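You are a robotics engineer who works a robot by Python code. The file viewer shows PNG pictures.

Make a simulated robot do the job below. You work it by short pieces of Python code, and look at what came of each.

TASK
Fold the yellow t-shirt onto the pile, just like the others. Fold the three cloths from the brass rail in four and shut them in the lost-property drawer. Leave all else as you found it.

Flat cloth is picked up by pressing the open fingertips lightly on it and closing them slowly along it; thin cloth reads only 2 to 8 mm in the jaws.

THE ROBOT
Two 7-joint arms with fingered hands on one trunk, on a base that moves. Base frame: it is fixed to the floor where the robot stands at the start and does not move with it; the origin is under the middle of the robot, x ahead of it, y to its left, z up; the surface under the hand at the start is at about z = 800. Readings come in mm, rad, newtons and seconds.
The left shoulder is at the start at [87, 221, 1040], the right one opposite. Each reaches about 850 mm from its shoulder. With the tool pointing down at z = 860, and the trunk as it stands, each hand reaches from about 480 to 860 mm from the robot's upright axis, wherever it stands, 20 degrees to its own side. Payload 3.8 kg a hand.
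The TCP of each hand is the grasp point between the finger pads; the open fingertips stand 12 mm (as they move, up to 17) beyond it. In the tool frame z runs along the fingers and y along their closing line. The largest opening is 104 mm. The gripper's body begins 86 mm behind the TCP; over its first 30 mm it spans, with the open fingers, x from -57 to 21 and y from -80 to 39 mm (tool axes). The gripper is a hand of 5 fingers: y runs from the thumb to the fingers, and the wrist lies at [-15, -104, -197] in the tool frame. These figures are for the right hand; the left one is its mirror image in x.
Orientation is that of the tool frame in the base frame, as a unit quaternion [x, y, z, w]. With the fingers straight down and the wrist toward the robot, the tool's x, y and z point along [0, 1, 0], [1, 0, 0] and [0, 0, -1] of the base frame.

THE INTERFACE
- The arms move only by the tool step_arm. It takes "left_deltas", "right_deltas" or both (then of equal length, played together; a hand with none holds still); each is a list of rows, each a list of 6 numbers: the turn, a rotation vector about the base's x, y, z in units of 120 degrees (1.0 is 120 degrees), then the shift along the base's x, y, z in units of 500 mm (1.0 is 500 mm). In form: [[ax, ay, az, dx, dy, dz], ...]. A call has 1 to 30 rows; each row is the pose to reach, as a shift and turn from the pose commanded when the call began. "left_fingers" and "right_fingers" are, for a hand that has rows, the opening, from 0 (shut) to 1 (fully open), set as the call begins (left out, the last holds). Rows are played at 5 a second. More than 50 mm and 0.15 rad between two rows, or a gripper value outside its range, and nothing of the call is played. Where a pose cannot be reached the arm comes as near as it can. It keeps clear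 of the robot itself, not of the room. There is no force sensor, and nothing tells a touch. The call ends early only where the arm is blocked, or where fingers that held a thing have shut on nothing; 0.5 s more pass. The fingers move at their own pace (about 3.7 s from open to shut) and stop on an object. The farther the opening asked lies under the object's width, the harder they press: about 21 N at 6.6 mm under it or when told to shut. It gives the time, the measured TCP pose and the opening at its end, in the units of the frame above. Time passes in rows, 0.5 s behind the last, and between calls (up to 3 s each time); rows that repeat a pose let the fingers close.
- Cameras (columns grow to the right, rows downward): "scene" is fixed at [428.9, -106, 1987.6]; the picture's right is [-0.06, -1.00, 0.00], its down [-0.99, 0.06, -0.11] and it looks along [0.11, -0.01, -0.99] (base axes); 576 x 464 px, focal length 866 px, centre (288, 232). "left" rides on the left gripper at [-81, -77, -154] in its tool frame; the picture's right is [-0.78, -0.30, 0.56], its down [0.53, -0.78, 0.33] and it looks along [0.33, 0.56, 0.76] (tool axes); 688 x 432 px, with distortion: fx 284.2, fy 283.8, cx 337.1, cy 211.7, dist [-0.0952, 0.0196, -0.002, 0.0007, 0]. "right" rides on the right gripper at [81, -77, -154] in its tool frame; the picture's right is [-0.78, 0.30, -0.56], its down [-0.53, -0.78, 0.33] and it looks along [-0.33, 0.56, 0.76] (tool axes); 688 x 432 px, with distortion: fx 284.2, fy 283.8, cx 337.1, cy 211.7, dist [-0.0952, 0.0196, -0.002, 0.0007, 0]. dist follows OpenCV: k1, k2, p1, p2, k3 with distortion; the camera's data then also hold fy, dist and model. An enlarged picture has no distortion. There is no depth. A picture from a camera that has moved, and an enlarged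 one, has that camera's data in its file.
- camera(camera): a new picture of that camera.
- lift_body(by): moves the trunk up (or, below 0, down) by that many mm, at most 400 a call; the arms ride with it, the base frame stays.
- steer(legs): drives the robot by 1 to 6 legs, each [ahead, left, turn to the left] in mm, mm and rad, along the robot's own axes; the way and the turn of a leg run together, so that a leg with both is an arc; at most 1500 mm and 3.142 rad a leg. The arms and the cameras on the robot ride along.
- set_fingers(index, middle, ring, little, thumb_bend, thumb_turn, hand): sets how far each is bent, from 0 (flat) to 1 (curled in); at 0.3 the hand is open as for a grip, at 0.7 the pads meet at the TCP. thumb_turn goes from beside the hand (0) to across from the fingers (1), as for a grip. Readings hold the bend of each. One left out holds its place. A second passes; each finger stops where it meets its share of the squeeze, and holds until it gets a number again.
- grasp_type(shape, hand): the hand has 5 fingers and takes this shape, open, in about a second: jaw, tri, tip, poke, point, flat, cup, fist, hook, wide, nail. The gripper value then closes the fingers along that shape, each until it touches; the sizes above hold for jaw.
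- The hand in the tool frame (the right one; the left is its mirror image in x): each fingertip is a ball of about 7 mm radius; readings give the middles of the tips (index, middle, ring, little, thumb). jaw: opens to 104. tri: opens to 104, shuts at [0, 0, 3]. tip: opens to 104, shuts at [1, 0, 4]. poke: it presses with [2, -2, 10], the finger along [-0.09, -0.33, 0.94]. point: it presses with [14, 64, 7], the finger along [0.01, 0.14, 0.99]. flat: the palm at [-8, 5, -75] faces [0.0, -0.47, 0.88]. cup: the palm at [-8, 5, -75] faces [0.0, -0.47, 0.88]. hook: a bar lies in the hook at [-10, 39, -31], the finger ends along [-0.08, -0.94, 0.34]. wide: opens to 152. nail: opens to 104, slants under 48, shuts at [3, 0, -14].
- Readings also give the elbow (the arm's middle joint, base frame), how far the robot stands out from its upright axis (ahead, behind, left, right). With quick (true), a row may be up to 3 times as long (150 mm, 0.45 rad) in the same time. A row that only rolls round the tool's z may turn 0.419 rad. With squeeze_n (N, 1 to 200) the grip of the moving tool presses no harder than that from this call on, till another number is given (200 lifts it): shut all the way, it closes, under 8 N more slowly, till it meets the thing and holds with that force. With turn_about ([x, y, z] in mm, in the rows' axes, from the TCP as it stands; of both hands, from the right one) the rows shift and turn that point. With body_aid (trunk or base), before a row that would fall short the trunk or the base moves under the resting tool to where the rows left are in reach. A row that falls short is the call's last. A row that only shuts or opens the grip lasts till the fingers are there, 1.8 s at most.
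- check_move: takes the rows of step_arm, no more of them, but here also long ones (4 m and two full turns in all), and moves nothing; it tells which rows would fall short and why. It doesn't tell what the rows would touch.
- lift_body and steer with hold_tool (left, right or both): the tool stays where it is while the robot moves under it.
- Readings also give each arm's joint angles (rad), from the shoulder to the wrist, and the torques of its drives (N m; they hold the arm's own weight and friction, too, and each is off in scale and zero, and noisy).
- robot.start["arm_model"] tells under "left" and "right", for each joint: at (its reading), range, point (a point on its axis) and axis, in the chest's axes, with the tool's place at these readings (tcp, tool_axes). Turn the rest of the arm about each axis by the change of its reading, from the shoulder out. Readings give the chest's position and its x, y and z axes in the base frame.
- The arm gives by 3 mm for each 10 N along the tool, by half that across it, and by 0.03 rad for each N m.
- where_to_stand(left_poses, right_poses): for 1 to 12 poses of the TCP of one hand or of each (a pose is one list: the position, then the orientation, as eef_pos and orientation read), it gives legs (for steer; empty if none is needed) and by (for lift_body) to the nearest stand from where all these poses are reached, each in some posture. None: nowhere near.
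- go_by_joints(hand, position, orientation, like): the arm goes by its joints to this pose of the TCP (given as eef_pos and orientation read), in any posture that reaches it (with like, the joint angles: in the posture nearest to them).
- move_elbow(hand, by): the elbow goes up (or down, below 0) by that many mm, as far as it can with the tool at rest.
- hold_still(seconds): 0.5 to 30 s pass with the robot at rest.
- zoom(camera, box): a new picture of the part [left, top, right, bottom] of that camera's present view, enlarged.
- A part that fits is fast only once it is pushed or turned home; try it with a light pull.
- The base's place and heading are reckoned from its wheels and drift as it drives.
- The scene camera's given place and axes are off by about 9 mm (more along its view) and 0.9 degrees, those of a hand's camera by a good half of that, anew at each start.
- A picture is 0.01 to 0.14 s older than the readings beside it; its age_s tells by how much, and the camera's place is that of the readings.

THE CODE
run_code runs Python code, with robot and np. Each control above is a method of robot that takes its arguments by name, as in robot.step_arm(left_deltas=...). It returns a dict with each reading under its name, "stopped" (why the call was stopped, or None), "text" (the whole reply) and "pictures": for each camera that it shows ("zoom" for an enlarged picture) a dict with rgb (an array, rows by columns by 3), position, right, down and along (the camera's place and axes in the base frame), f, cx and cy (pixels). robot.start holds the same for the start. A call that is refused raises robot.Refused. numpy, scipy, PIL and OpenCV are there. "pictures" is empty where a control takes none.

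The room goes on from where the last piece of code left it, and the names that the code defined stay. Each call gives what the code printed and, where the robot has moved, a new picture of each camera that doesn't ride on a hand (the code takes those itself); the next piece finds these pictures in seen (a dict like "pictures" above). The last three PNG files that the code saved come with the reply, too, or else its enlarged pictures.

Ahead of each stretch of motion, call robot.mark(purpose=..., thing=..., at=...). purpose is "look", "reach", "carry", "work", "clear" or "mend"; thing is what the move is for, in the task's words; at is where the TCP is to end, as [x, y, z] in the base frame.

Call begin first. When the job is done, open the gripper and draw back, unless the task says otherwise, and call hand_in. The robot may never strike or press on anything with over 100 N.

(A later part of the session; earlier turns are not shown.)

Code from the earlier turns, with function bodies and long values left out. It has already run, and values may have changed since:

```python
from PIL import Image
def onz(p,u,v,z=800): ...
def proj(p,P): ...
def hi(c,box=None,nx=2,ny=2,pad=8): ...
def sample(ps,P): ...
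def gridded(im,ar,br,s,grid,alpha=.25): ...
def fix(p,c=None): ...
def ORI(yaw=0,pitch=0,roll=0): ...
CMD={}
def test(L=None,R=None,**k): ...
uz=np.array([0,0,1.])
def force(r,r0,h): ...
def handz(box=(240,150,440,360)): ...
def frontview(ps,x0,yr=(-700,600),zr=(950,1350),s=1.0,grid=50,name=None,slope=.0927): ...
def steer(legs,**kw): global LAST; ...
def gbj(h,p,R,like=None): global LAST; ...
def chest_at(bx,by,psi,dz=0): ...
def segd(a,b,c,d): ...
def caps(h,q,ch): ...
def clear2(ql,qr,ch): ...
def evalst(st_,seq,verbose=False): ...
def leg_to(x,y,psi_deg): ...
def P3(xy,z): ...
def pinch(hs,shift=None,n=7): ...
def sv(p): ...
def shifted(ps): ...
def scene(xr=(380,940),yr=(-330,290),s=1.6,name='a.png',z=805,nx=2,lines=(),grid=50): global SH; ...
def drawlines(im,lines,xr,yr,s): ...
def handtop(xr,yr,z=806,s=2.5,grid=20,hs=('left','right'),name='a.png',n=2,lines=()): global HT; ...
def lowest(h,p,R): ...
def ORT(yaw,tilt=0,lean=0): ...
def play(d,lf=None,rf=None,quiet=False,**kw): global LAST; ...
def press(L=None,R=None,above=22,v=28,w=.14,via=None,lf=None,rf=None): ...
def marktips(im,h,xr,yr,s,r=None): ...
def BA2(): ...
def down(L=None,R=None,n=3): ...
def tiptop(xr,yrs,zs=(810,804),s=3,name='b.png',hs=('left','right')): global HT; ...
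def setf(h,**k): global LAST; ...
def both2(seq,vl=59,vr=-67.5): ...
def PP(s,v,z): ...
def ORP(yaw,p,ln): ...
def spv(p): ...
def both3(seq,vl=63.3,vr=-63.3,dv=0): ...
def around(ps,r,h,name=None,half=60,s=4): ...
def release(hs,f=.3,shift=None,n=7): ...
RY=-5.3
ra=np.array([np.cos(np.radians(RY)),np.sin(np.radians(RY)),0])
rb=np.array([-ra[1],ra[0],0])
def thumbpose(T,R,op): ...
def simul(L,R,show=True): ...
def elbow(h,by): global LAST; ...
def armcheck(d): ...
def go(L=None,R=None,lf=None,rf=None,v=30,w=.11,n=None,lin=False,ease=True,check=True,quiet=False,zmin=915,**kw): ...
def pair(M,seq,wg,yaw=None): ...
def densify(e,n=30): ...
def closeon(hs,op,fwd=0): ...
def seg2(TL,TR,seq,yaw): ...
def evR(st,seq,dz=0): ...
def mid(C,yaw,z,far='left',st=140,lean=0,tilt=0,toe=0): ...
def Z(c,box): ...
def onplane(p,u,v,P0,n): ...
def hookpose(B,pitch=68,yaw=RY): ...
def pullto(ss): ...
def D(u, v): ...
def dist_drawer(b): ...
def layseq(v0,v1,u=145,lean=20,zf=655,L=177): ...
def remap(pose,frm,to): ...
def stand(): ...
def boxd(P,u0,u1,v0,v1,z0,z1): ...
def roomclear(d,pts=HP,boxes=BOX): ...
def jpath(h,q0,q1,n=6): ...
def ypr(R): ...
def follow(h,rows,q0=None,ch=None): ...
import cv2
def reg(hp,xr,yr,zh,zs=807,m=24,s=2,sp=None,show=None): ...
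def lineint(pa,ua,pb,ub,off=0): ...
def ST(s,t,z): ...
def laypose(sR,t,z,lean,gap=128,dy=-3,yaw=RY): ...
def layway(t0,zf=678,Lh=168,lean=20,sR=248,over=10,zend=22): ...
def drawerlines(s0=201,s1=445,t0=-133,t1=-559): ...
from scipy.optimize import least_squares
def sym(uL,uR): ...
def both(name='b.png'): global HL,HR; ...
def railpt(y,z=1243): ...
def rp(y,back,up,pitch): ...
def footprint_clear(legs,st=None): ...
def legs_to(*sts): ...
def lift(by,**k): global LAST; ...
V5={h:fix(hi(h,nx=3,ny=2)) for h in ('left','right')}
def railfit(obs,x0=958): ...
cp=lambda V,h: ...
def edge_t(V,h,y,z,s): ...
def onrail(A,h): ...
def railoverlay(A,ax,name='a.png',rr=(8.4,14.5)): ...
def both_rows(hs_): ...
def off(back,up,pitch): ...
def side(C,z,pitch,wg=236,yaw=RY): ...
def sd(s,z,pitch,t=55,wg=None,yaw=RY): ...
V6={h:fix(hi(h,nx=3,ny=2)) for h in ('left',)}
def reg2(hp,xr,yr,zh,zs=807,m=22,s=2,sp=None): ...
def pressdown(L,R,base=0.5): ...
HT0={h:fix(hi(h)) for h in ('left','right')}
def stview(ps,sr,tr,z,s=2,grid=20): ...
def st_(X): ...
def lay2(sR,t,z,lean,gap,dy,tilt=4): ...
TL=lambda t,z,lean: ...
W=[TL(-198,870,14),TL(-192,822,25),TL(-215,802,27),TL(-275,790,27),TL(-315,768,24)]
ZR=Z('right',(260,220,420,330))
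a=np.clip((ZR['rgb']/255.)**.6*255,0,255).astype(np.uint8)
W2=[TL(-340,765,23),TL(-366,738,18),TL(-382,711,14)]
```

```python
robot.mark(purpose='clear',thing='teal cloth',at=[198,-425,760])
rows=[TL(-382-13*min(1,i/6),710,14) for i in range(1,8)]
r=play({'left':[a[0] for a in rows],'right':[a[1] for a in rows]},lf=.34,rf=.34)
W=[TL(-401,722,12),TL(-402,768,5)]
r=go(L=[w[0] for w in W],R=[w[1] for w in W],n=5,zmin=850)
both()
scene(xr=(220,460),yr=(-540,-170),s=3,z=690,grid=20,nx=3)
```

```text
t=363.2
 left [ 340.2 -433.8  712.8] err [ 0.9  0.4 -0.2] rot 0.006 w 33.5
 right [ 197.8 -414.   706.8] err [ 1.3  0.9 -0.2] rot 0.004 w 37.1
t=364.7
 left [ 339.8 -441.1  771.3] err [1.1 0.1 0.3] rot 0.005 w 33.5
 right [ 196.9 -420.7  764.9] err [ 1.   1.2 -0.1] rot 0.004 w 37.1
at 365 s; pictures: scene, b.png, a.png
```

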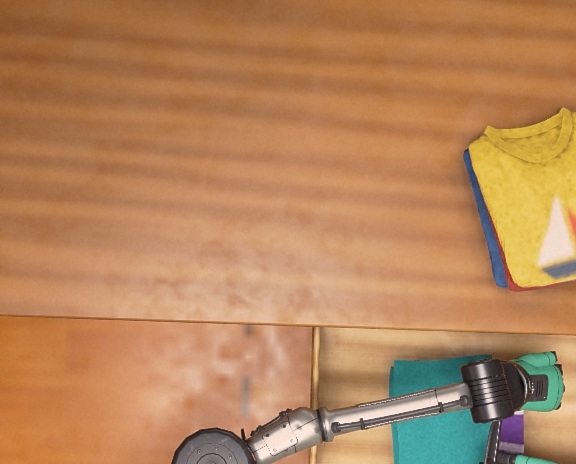

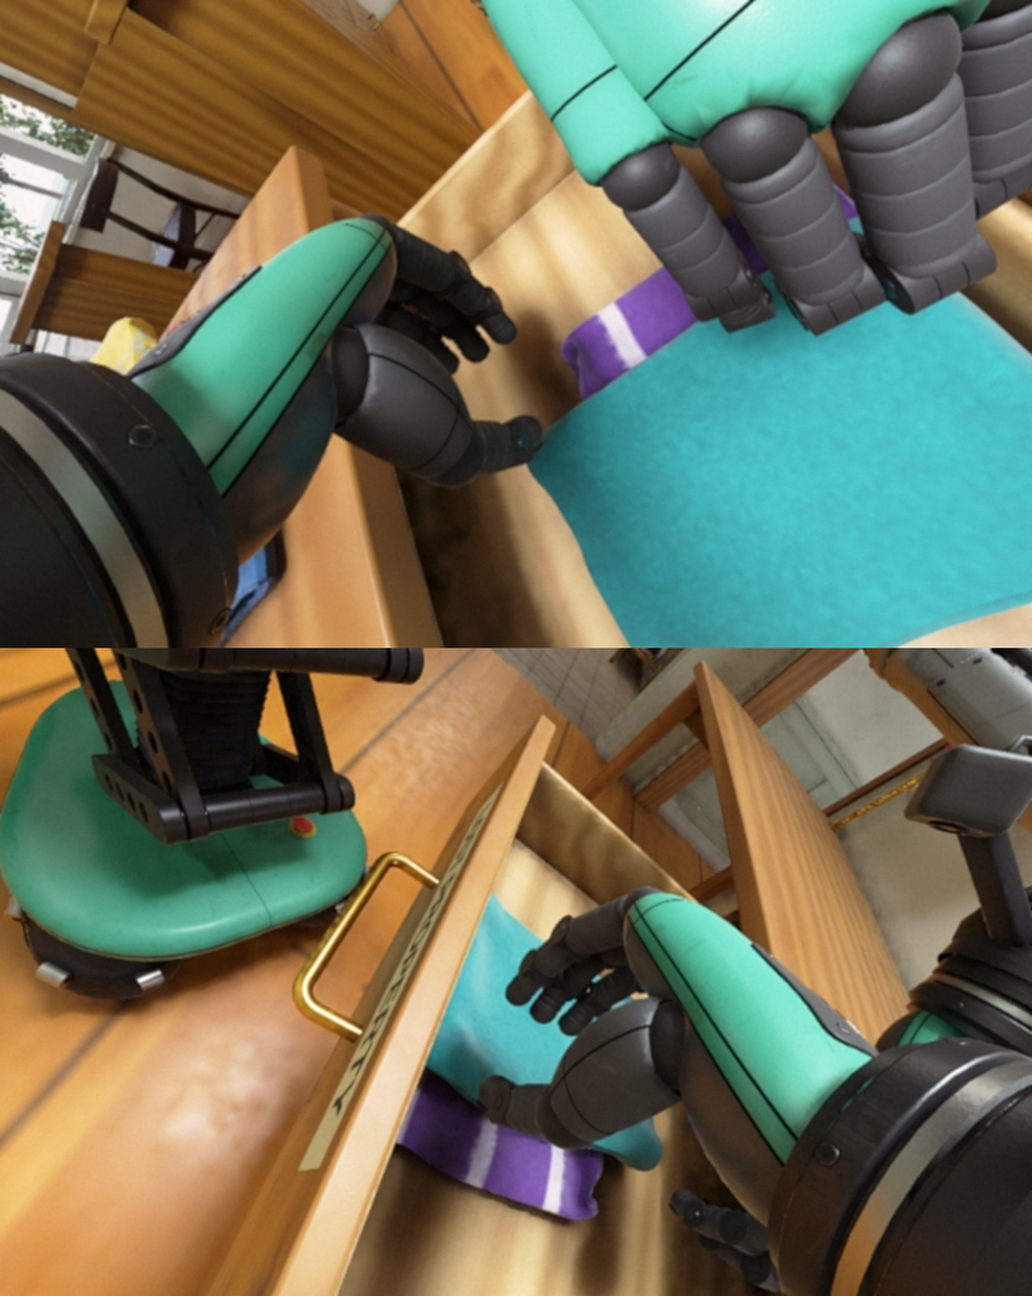

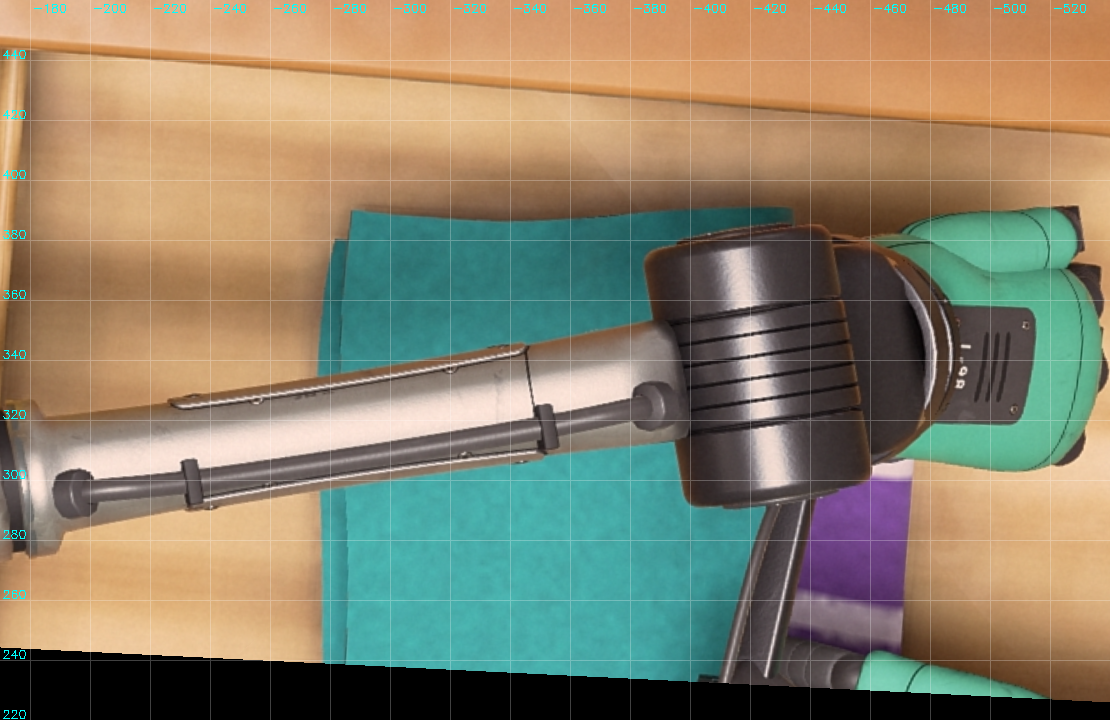

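```python
ims=[]
for V in (V5,V6):
    print(V['left'][0]['position'].round())
ims=[frontview(V6['left'],940,yr=(120,560),zr=(1030,1280),s=2.8,grid=20)]
Image.fromarray(np.vstack(ims)).save('a.png')
print([(i,(proj(p,np.array([960,180,1068.]))).round()) for i,p in enumerate(V5['left'])])
print([(i,(proj(p,np.array([960,180,1068.]))).round()) for i,p in enumerate(V6['left'])])
Image.fromarray(np.vstack([V5['left'][4]['rgb'],V6['left'][0]['rgb']])).resize((1032,1299),Image.LANCZOS).save('b.png')
```

```text
[ 803.   -7. 1415.]
[ 606.   41. 1158.]
[(0, array([748., 681.])), (1, array([391., 700.])), (2, array([ 48., 682.])), (3, array([738., 276.])), (4, array([390., 291.])), (5, array([ 57., 278.]))]
[(0, array([472., 245.])), (1, array([ 98., 238.])), (2, array([-230.,  244.])), (3, array([ 466., -154.])), (4, array([ 103., -162.])), (5, array([-217., -155.]))]
at 365 s; pictures: a.png, b.png
```

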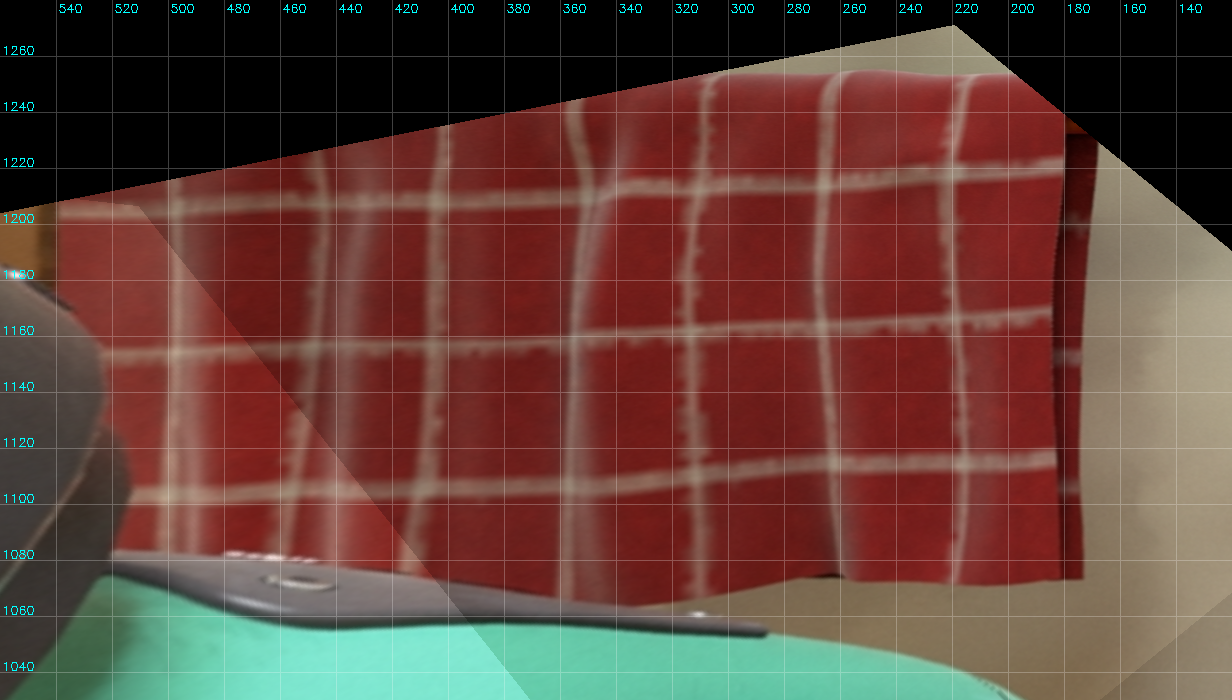

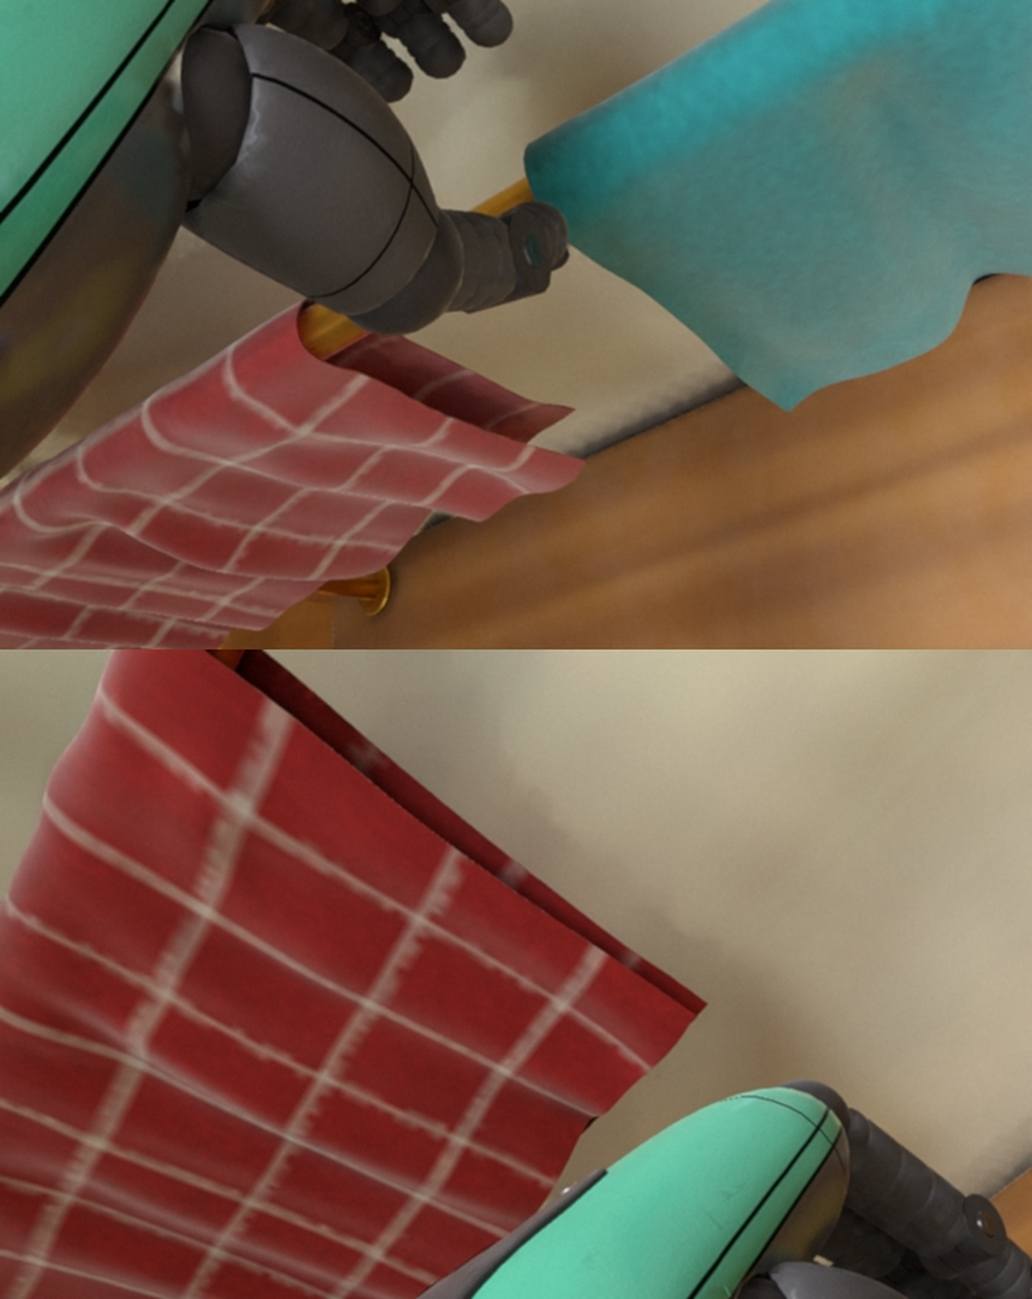

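```python
for p in HT0['right']:
    pass
# left table leg's foot, from the right camera's picture taken at the drawer stand
pk=HT0['right'][0];Image.fromarray(np.hstack([HT0['right'][0]['rgb'],HT0['right'][1]['rgb']])).save('a.png')
print(ypr(CMD['left'][1]),CMD['left'][0],CMD['right'][0])
SR=(*ST(224,420,0)[:2].round(),-3)
print(SR,[footprint_clear(legs_to(*s_)) for s_ in ([SR],[(-40,150,-15),SR])])
def rp2(t,back,up,pitch,s=940): return (ST(s-back,t,1241+up),ORI(RY,pitch))
Lf=remap(rp2(605,175,-200,35),SR,stand());Rf=remap(rp2(292,175,-200,35),SR,stand())
print(Lf[0].round(),Rf[0].round())
l0,r0=TL(-375,885,0)
Lw=[(np.array([395,-285,985.]),ORI(-62,15)),Lf];Rw=[(np.array([205,-425,975.]),ORI(30,12)),Rf]
test(L=[l0]+Lw,R=[r0]+Rw);simul([l0]+Lw,[r0]+Rw)
```

```text
[-95.  -5.   4.] [ 338.69673624 -441.17175891  771.        ] [ 195.86660322 -421.89604613  765.        ]
(np.float64(262.0), np.float64(398.0), -3) [(45, (262, 398, np.float64(-3.0))), (96, (262, 398, np.float64(-3.0)))]
[ 381. -178. 1041.] [ 196. -430. 1041.]
26 rows: every row is in reach
ik [0. 0.] clear [22. 61.] min z elbow/wrist [993. 992. 908. 969.] elbows [ 292.  262. 1050.] [-172. -514.  961.]
at 365 s; pictures: scene, a.png
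```

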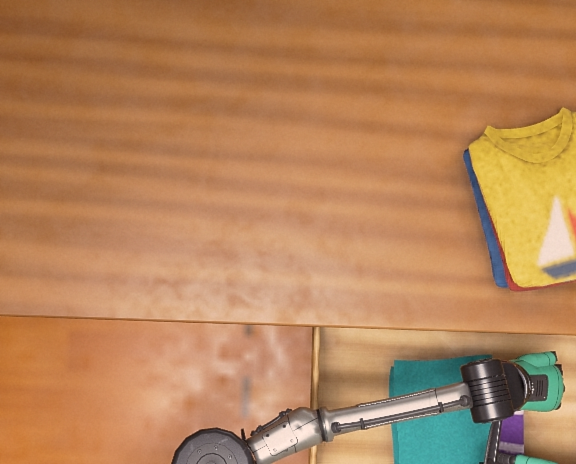

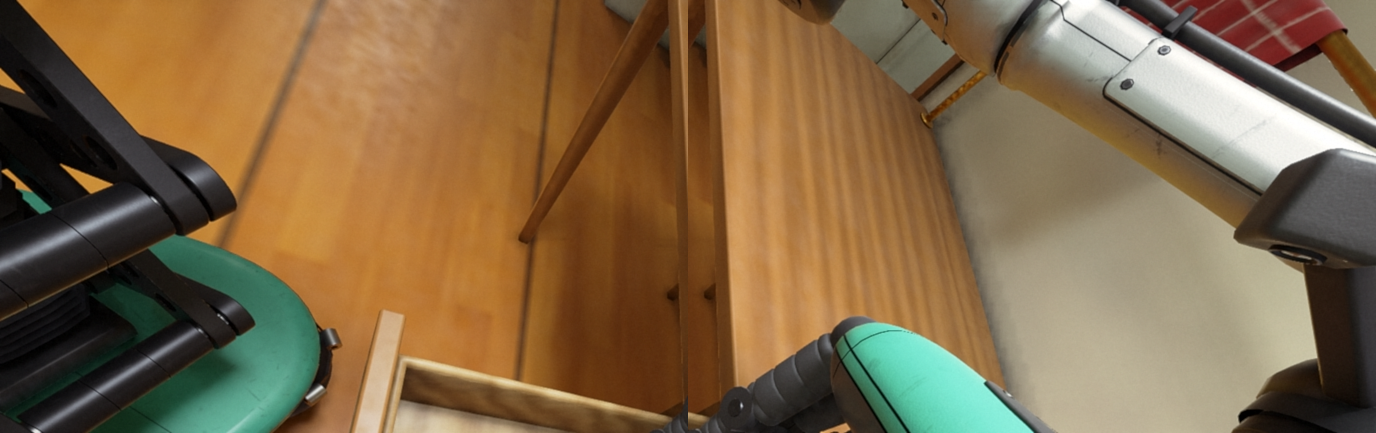

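```python
print('leg foot',st_(onz(pk,525,240,0)))
robot.mark(purpose='reach',thing='red checked cloth on the rail',at=[963,205,1243])
l0,r0=TL(-345,900,0)
r=go(L=[TL(-395,830,2)[0],l0],R=[TL(-395,830,2)[1],r0],zmin=850,lf=.42,rf=.42)
HS={h:fix(hi(h,nx=3,ny=2)) for h in ('left','right')}
Image.fromarray(np.hstack([stview(HS['left'],(180,450),(-470,-220),698,s=2.7),stview(HS['right'],(180,450),(-470,-220),692,s=2.7)])).save('a.png')
both()
```

```text
leg foot (468, 694, 0)
t=366.5
 left [ 345.  -383.8  902.6] err [ 1.   0.6 -0.4] rot 0.004 w 40.4
 right [ 202.1 -363.8  897.2] err [1.  1.3 0.2] rot 0.003 w 43.2
at 366 s; pictures: scene, a.png, b.png
```

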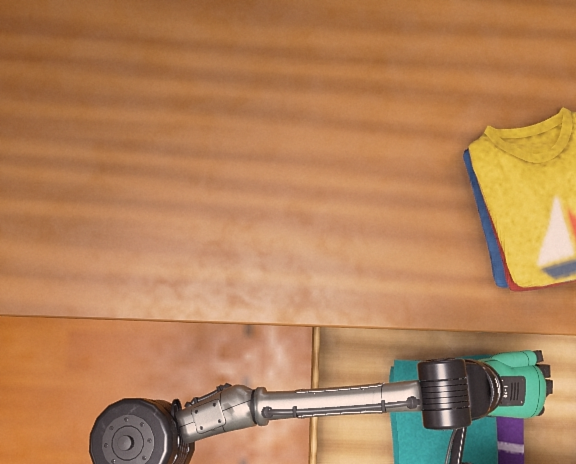

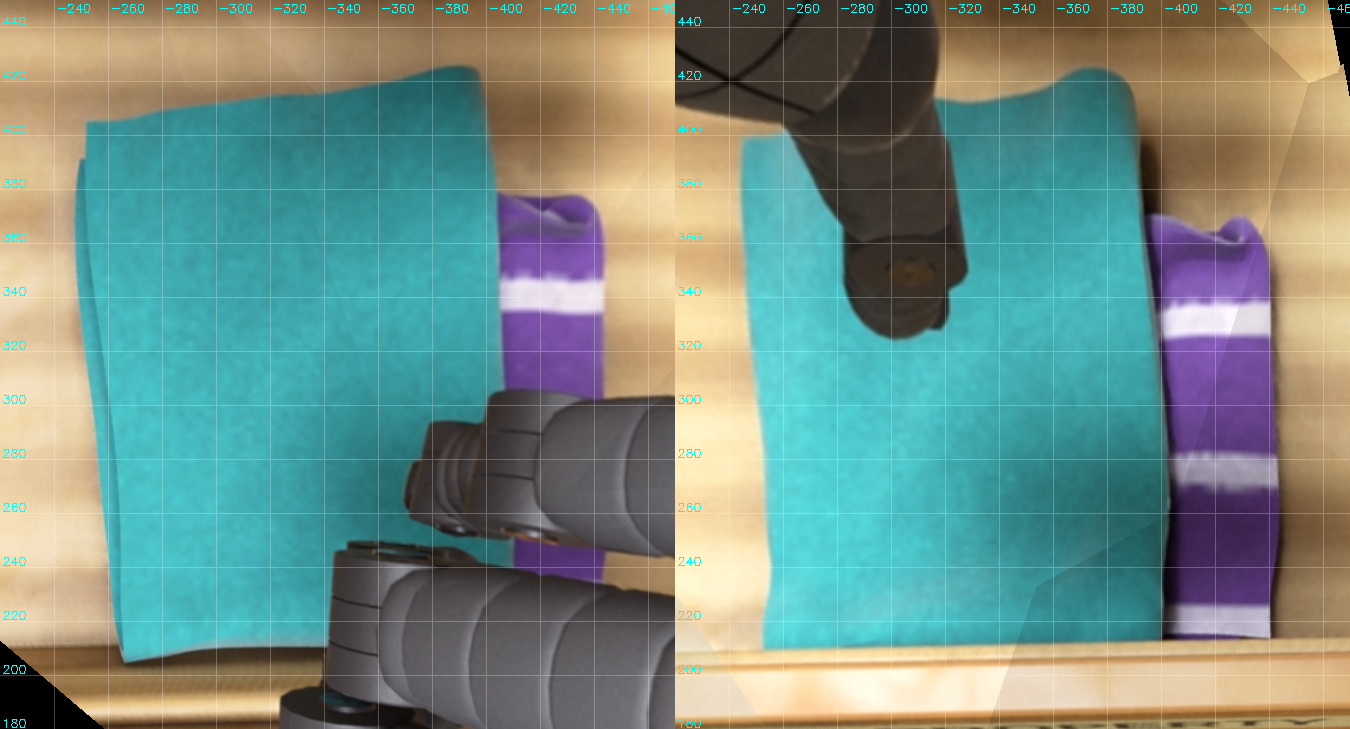

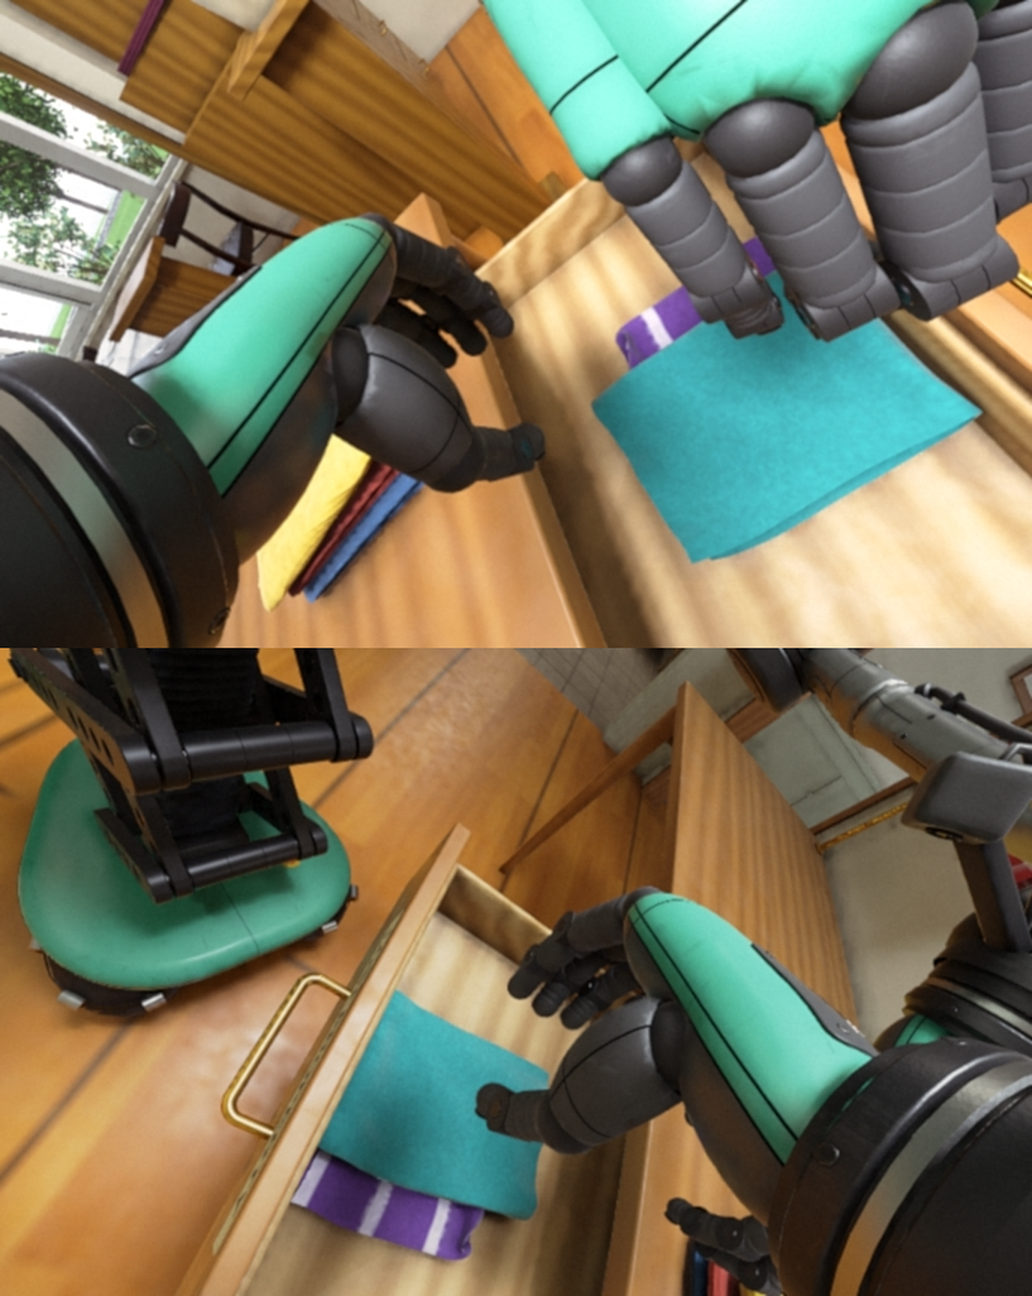

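```python
def prep(a):
    a=np.log(a.astype(np.float32)[...,1]+8);a=cv2.GaussianBlur(a,(0,0),1.5);return np.clip(a-cv2.GaussianBlur(a,(0,0),5),-.03,.03)
def hmap(PLs,PRs,pts,zs=np.arange(665,745,2.),w=14):
    out=[]
    for s0,t0 in pts:
        best=(-1,None,None)
        for z in zs:
            A=prep(stview(PLs,(s0-w,s0+w),(t0-w,t0+w),z+3,grid=0))
            B=prep(stview(PRs,(s0-w-2,s0+w+2),(t0-w-6+5,t0+w+6+5),z-3,grid=0))
            c=cv2.matchTemplate(B,A,cv2.TM_CCOEFF_NORMED)[4:5]
            if c.max()>best[0]: best=(float(c.max()),z,6-c.argmax()/2+5)
        out.append(best)
    return out
ss=(390,360,330,300,270,245,226);ts=(-278,-305,-335,-365,-385)
for s0 in ss:
    o=hmap(HS['left'],HS['right'],[(s0,t) for t in ts])
    print(s0,['%d(%.1f,%d)'%(b[1],b[0],b[2]) for b in o])
```

```text
390 ['699(0.2,8)', '701(0.2,8)', '673(0.3,0)', '695(0.4,11)', '715(0.3,6)']
360 ['687(0.3,11)', '723(0.3,3)', '721(0.2,0)', '687(0.4,11)', '719(0.8,0)']
330 ['685(0.4,11)', '687(0.3,10)', '705(0.3,11)', '683(0.5,11)', '719(0.3,-1)']
300 ['687(0.4,11)', '685(0.4,11)', '683(0.3,11)', '683(0.4,11)', '741(0.2,1)']
270 ['685(0.5,11)', '685(0.4,11)', '683(0.4,11)', '685(0.3,11)', '673(0.2,11)']
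245 ['689(0.3,11)', '685(0.3,11)', '705(0.3,6)', '703(0.2,0)', '729(0.2,10)']
226 ['735(0.3,11)', '693(0.5,11)', '707(0.2,5)', '695(0.3,9)', '737(0.2,2)']
at 366 s; pictures: none, as the robot has not moved
```

```python
def hmap(PLs,PRs,pts,zs=np.arange(660,735,2.),w=13,c0=13,m=6):
    out=[]
    for s0,t0 in pts:
        best=(-1,None,None)
        for z in zs:
            A=prep(stview(PLs,(s0-w,s0+w),(t0-w,t0+w),z+3,grid=0))
            B=prep(stview(PRs,(s0-w,s0+w),(t0-w-m+c0,t0+w+m+c0),z-3,grid=0))
            c=cv2.matchTemplate(B,A,cv2.TM_CCOEFF_NORMED)
            if c.max()>best[0]: best=(float(c.max()),z,m-c.argmax()/2+c0)
        out.append(best)
    return out
for s0 in (385,360,330,300,270,245,226):
    o=hmap(HS['left'],HS['right'],[(s0,t) for t in (-278,-300,-325,-350,-380)])
    print(s0,['%d(%.1f,%d)'%(b[1],b[0],b[2]) for b in o])
```

```text
385 ['712(0.2,14)', '730(0.2,14)', '668(0.3,19)', '690(0.6,13)', '692(0.8,13)']
360 ['684(0.4,13)', '670(0.3,16)', '696(0.3,9)', '684(0.3,14)', '684(0.5,14)']
330 ['682(0.8,13)', '684(0.3,12)', '728(0.3,16)', '680(0.9,13)', '680(0.8,14)']
300 ['682(0.9,14)', '682(0.9,13)', '680(0.8,14)', '680(0.8,13)', '678(0.3,14)']
270 ['682(0.9,14)', '682(0.9,14)', '680(0.8,14)', '680(0.8,13)', '668(0.3,13)']
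245 ['684(0.6,13)', '682(0.9,14)', '682(0.7,14)', '660(0.3,7)', '728(0.2,11)']
226 ['734(0.5,19)', '692(0.4,13)', '690(0.6,14)', '660(0.2,8)', '698(0.4,19)']
at 366 s; pictures: none, as the robot has not moved
```

```python
Lw=[(np.array([385,-275,985.]),ORI(-62,15)),Lf];Rw=[(np.array([205,-405,975.]),ORI(30,12)),Rf]
test(L=Lw,R=Rw);simul(Lw,Rw)
r=go(L=Lw,R=Rw,w=.13,zmin=900)
print(r['left_joint angles'],r['right_joint angles'])
steer([leg_to(*SR)])
both()
V3={h:fix(hi(h,nx=3,ny=2)) for h in ('left','right')}
```

```text
22 rows: every row is in reach
ik [0. 0.] clear [32. 61.] min z elbow/wrist [1033. 1104.  956. 1098.] elbows [ 292.  262. 1051.] [-181. -519.  977.]
t=370.8
 left [ 382.2 -177.5 1040.7] err [ 1.2  0.4 -0.3] rot 0.004 w 40.4
 right [ 196.1 -428.8 1041.3] err [0.5 1.3 0.3] rot 0.006 w 43.2
[1.822, 1.152, -1.175, 2.379, 0.679, -1.333, 1.199] [1.403, 0.883, -0.744, 2.412, 0.478, -1.667, 1.061]
steer None [257.4, 406.8, -0.037] [816.4, 547.4, 1040.2] [790.8, 235.9, 1041.1] [590.0, 390.0, 540.0, 500.0]
at 375 s; pictures: scene, b.png
```

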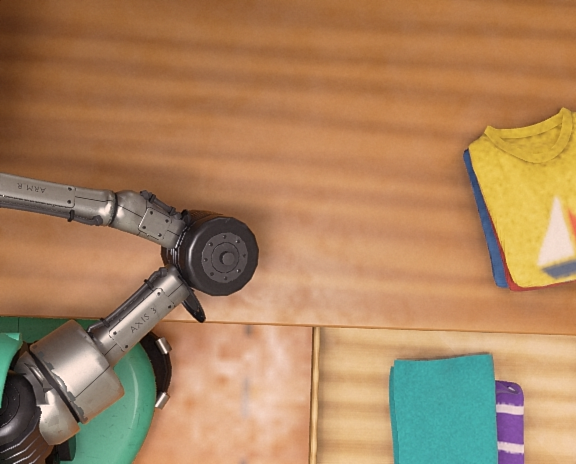

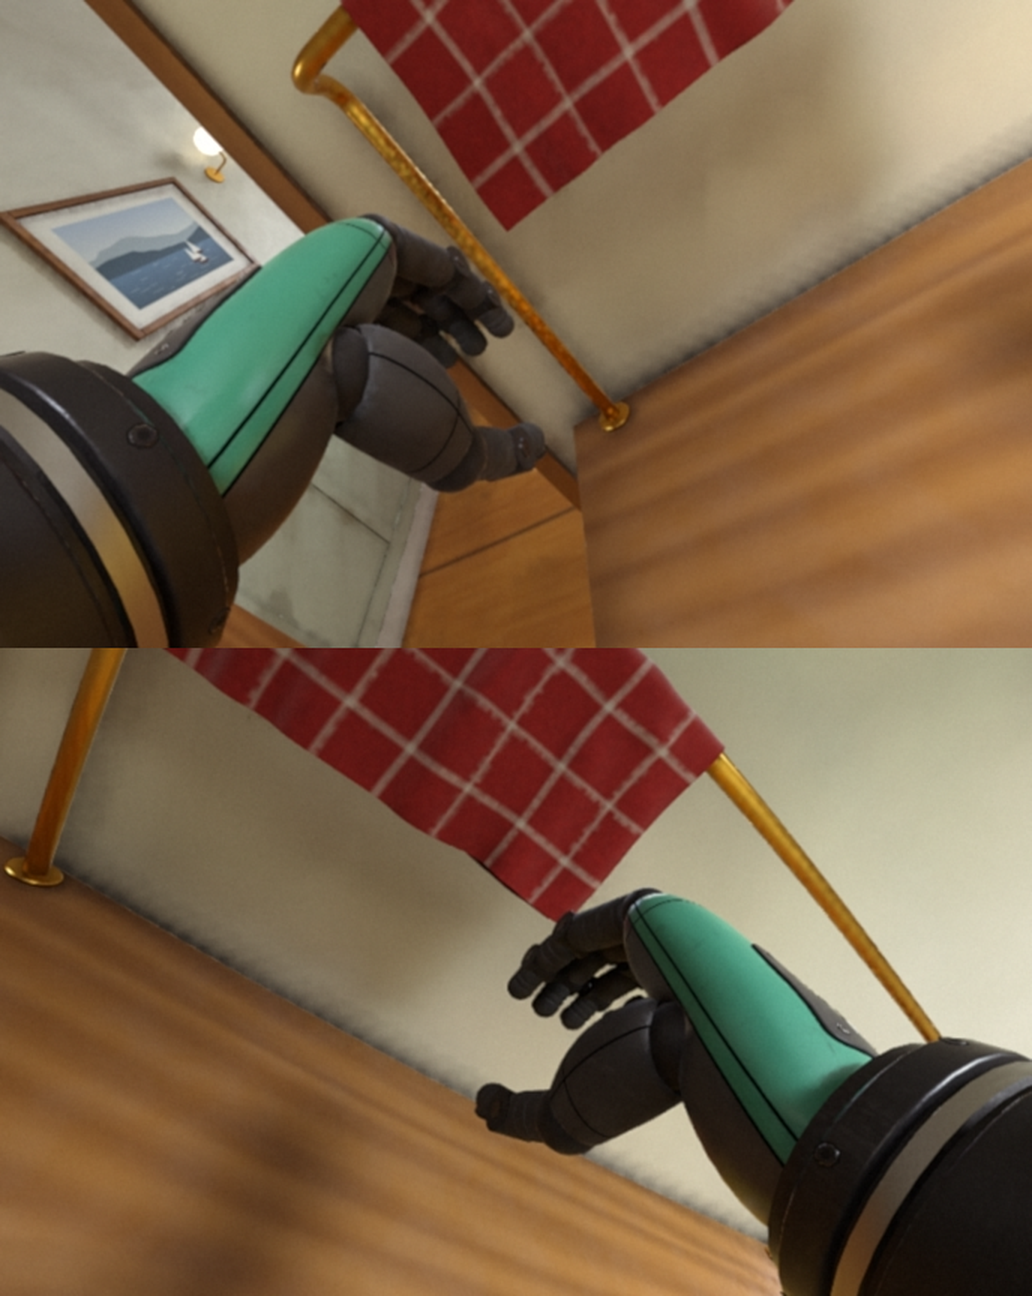

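```python
lift(190)
V4={h:fix(hi(h,nx=3,ny=2)) for h in ('left','right')}
def rv(ps,tr,zr,s0=940,s=3.2,grid=10):
    Zz,T=np.meshgrid(np.arange(zr[1],zr[0],-1/s),np.arange(tr[1],tr[0],-1/s),indexing='ij')
    return gridded(sample(ps,s0*ra+T[...,None]*rb+Zz[...,None]*uz),zr,tr,s,grid)
ims=[np.hstack([rv(V['left'],(520,720),(1190,1300)),rv(V['right'],(180,380),(1190,1300))]) for V in (V3,V4)]
Image.fromarray(np.vstack(ims)).save('a.png')
Image.fromarray(np.vstack([rv(V3['left'],(240,680),(1030,1130),s=3,grid=20),rv(V3['right'],(240,680),(1030,1130),s=3,grid=20)])).save('b.png')
for V in (V3,V4): print([st_(cp(V,h)) for h in ('left','right')])
```

```text
lift None [816.7, 547.0, 1228.7] [791.4, 235.1, 1229.5] [244.2, 406.9, 1251.5] [0.998, -0.0393, -0.0494] [-323.0, 134.0]
[(610, 541, 1117), (609, 393, 1123)]
[(610, 540, 1305), (610, 393, 1312)]
at 377 s; pictures: scene, a.png, b.png
```

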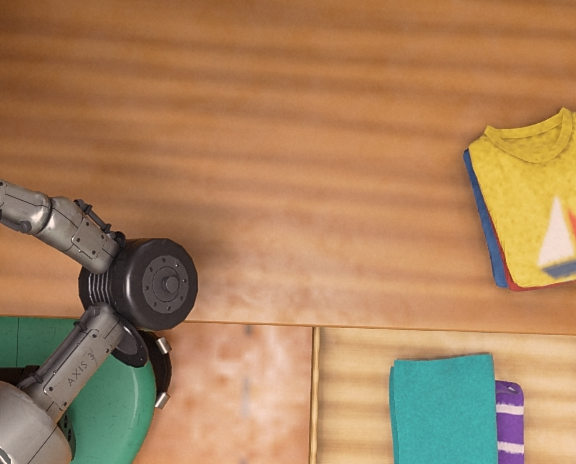

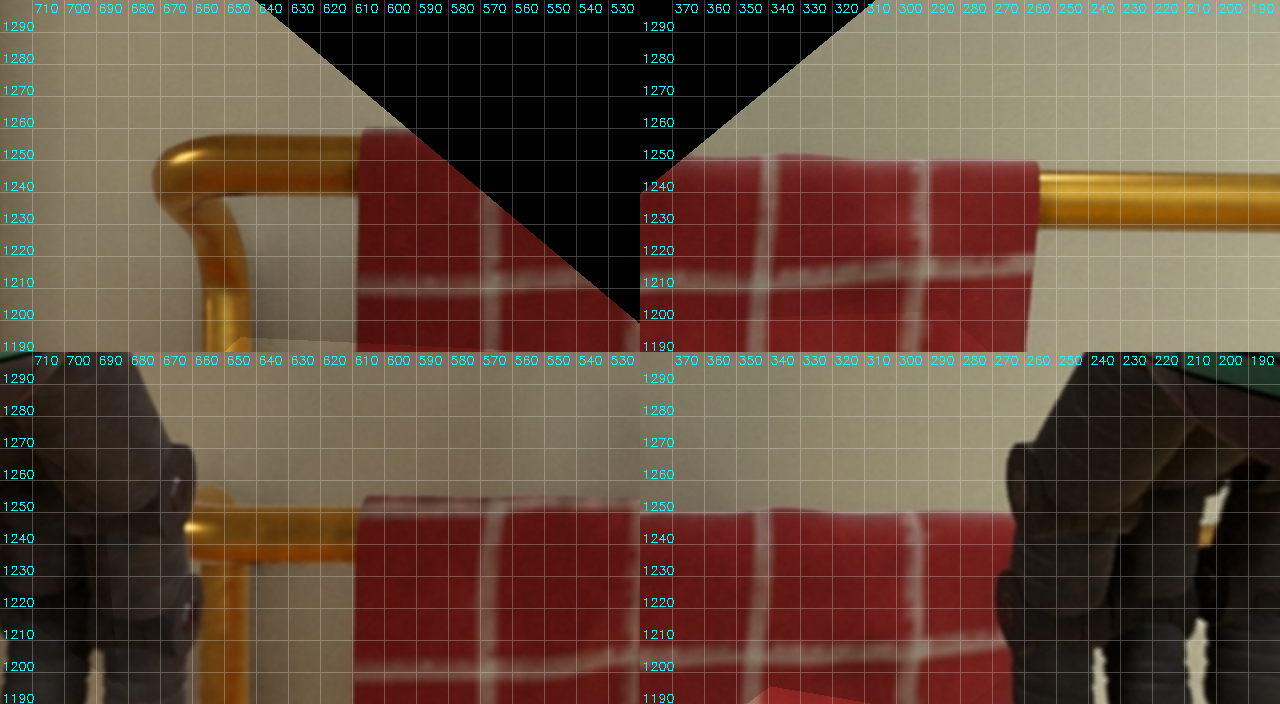

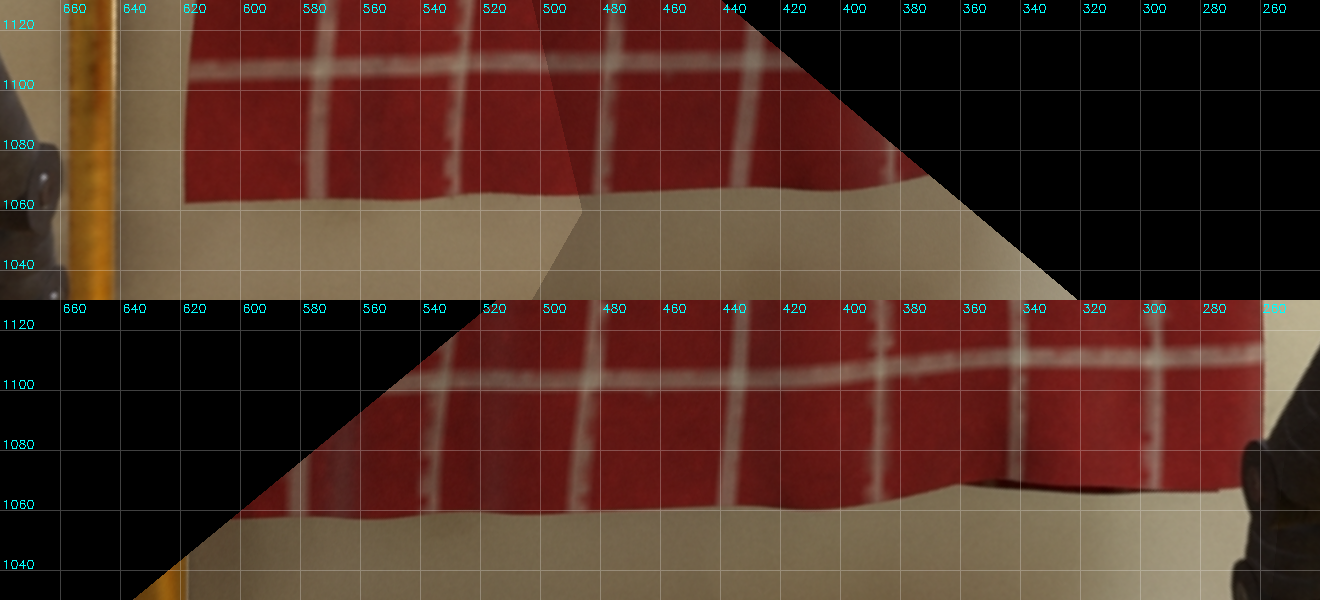

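```python
def railfit2(obs,s0=940):
    def f(x):
        e=[]
        for c,z,sg,ex in obs:
            c=np.array(c);d2=np.array([s0-c@ra,z-c[2]]);d2/=np.linalg.norm(d2);n=np.array([-d2[1],d2[0]])
            e.append(n@(np.array([s0,z])-x[:2])-sg*(x[2]+ex))
        return e+[(x[2]-8.4)*.5]
    s=least_squares(f,[940,1243,9]);return s.x.round(1),s.fun.round(1)
oL=[(cp(V3,'left'),1257.5,1,0),(cp(V3,'left'),1239,-1,0),(cp(V4,'left'),1251.7,1,0),(cp(V4,'left'),1234,-1,0)]
oR=[(cp(V3,'right'),1246,1,0),(cp(V3,'right'),1229,-1,0),(cp(V3,'right'),1249.5,1,3.4),(cp(V4,'right'),1250,1,3.4)]
fl=railfit2(oL);fr=railfit2(oR);print(fl,fr)
YR=RY+float(np.degrees((fr[0][0]-fl[0][0])/370));print(YR)
AL=ST(fl[0][0],587,fl[0][1]);AR=ST(fr[0][0],286,fr[0][1])
for pr_ in (4,8,12):
    RgL=ORI(YR,48);RgR=ORI(YR,pr_)
    onr=lambda A,R,h,b=0:(A-R.apply([0,0,1])*(3.5+h)-ra*b,R)
    test(L=[onr(AL,RgL,60,30),onr(AL,RgL,42),onr(AL,RgL,0)],R=[onr(AR,ORI(YR,20),40,85),onr(AR,RgR,42,12),onr(AR,RgR,0)])
```

```text
(array([ 931. , 1244.6,    8.4]), array([-0.,  0.,  0., -0.,  0.])) (array([ 941.8, 1238. ,    8.1]), array([ 0.1,  0. , -0.1, -0. , -0.2]))
-3.6275826520505765
10 rows: every row is in reach
10 rows: every row is in reach
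10 rows: every row is in reach
at 377 s; pictures: scene
```

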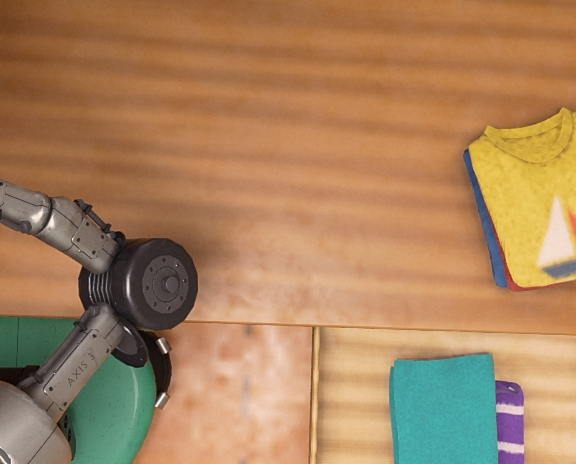

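```python
AL=ST(931.8,583,1244.6);AR=ST(941,290,1238);RgL=ORI(YR,46);RgR=ORI(YR,4)
robot.mark(purpose='reach',thing='red checked cloth on the rail',at=[float(v) for v in onr(AR,RgR,0)[0].round()])
r=go(L=[onr(AL,RgL,55,45),onr(AL,RgL,40)],R=[onr(AR,ORI(YR,20),38,85),onr(AR,RgR,42,12)],lf=.46,rf=.46)
V5={h:fix(hi(h,nx=3,ny=2)) for h in ('left','right')}
Image.fromarray(np.hstack([rv(V5['left'],(520,720),(1170,1300)),rv(V5['right'],(180,380),(1170,1300))])).save('a.png')
both()
```

```text
t=379.5
 left [ 950.1  496.3 1275.9] err [-0.3 -0.1  1.1] rot 0.005 w 45.8
 right [ 947.3  204.4 1285.3] err [-1.3  1.3  1.9] rot 0.009 w 47.4
at 380 s; pictures: scene, a.png, b.png
```

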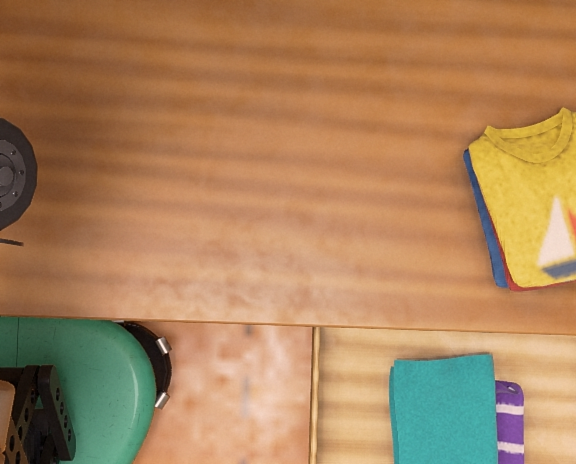

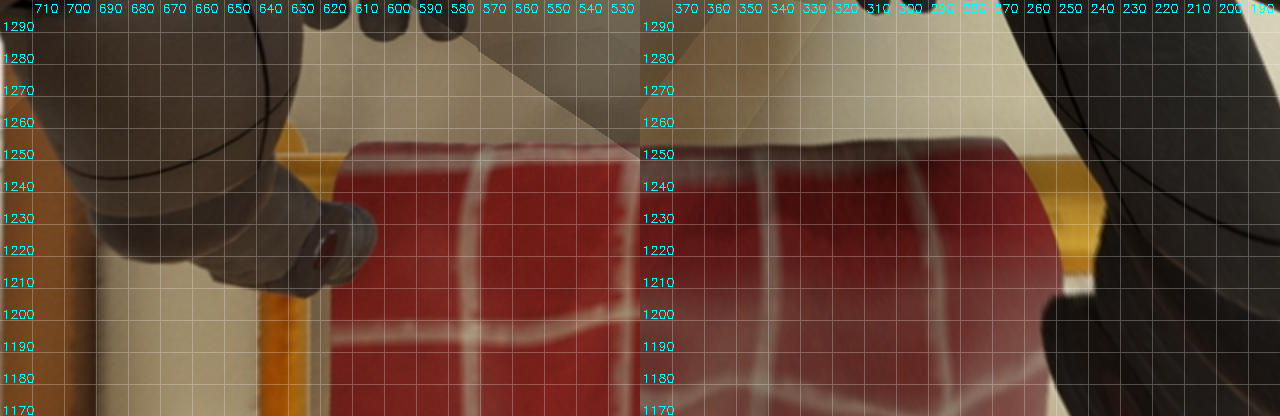

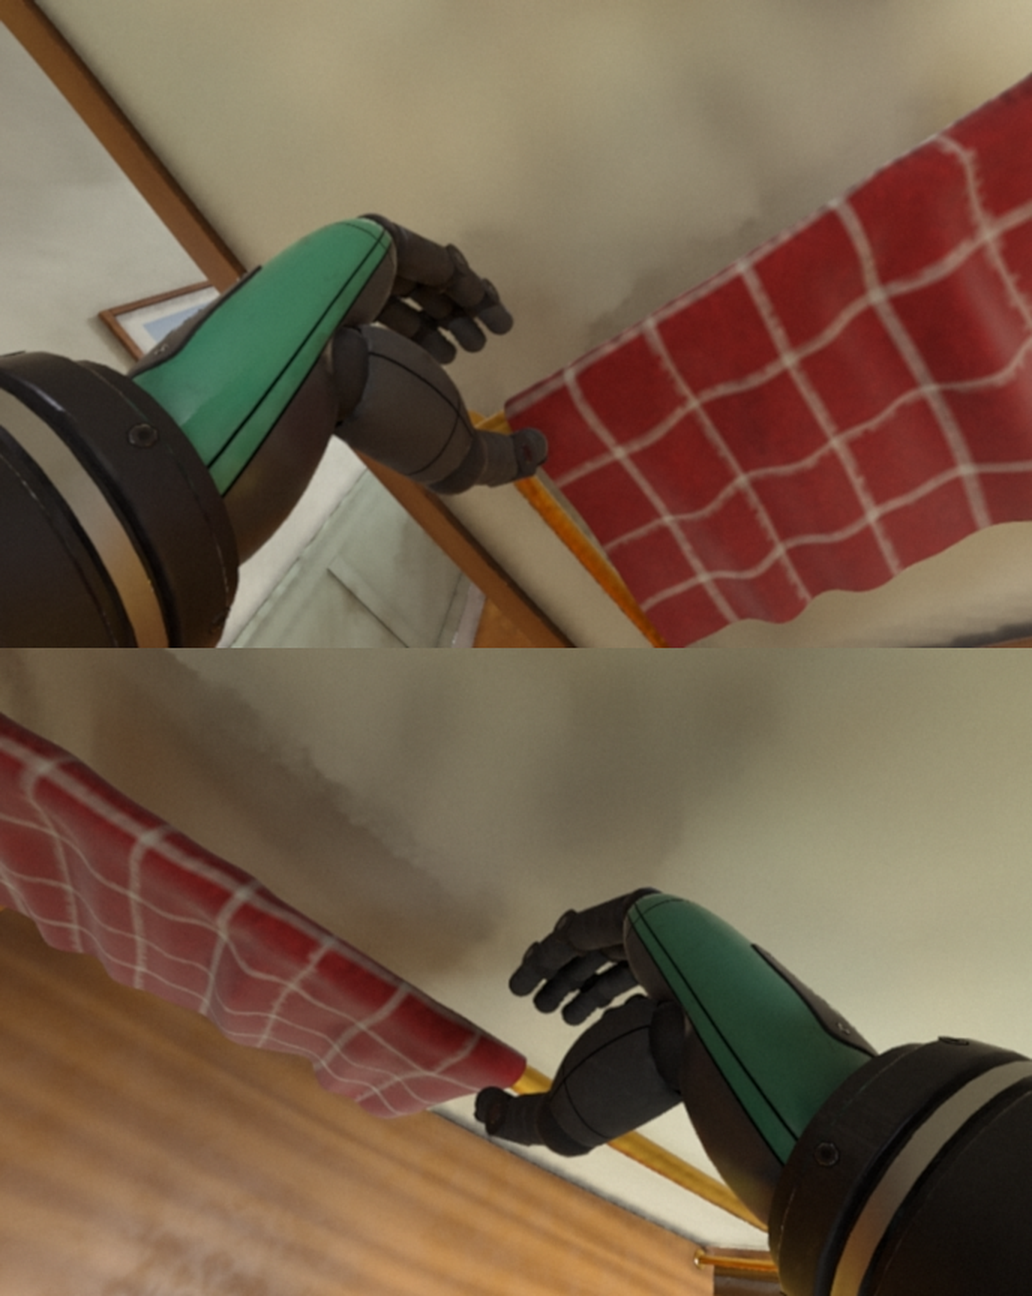

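```python
fl=railfit2(oL+[(cp(V5,'left'),1251.7,1,0)]*3);fr=railfit2(oR[:2]+[(cp(V5,'right'),1251,1,0),(cp(V5,'right'),1213.5,-1,0)]*2);print(fl,fr)
AL=ST(fl[0][0]+1,583,fl[0][1]);AR=ST(fr[0][0]-1,290,fr[0][1])
RgL=ORI(YR,50)
# last time the rail stood about 3 mm toward the thumbs
AL=AL-RgL.apply([0,1,0])*1.5;AR=AR-RgR.apply([0,1,0])*2
r=go(L=[onr(AL,RgL,24),onr(AL,RgL,1)],R=[onr(AR,RgR,28),onr(AR,RgR,1)],v=12)
R0=r
robot.mark(purpose='work',thing='pinch the red cloth at its middle, off the rail',at=[float(v) for v in onr(AR,RgR,33)[0].round()])
r=play({'left':[onr(AL,RgL,0.5)]*6,'right':[onr(AR,RgR,0)]*6},lf=0,rf=0,squeeze_n=10)
print(r['left_fingertips'],r['right_fingertips'])
print(force(r,R0,'left').round(1),force(r,R0,'right').round(1))
handz()
```

```text
(array([ 932.3, 1244.9,    8.7]), array([-0.1,  0.4, -0.7, -0.4,  0.3,  0.3,  0.3,  0.1])) (array([ 938.2, 1236.8,    8.5]), array([-0.5,  0.5,  0.3, -0.3,  0.3, -0.3,  0.1]))
t=381.2
 left [ 979.   494.4 1248.3] err [ 0.2 -0.2  1.7] rot 0.004 w 45.8
 right [ 956.5  202.  1242.4] err [-1.2 -0.3  1.3] rot 0.007 w 47.4
t=382.8
 left [ 979.3  494.3 1250.2] err [ 0.2 -0.3  3.9] rot 0.006 w 7.5
 right [ 958.4  203.  1243.4] err [0.7 0.7 3.2] rot 0.011 w 11.6
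[[-6.0, 11.6, 5.5], [12.2, 9.9, 6.1], [28.0, 10.8, 1.0], [42.7, 10.1, -12.9], [-0.3, -20.9, 4.0]] [[6.1, 15.3, 4.4], [-11.1, 15.5, 4.9], [-28.8, 13.1, 0.7], [-41.9, 8.7, -11.9], [0.0, -18.1, 4.5]]
[ 2.2 -1.2  4.4] [3.2 0.3 3.8]
at 383 s; pictures: scene, 1311_zoom.png, 1312_zoom.png
```

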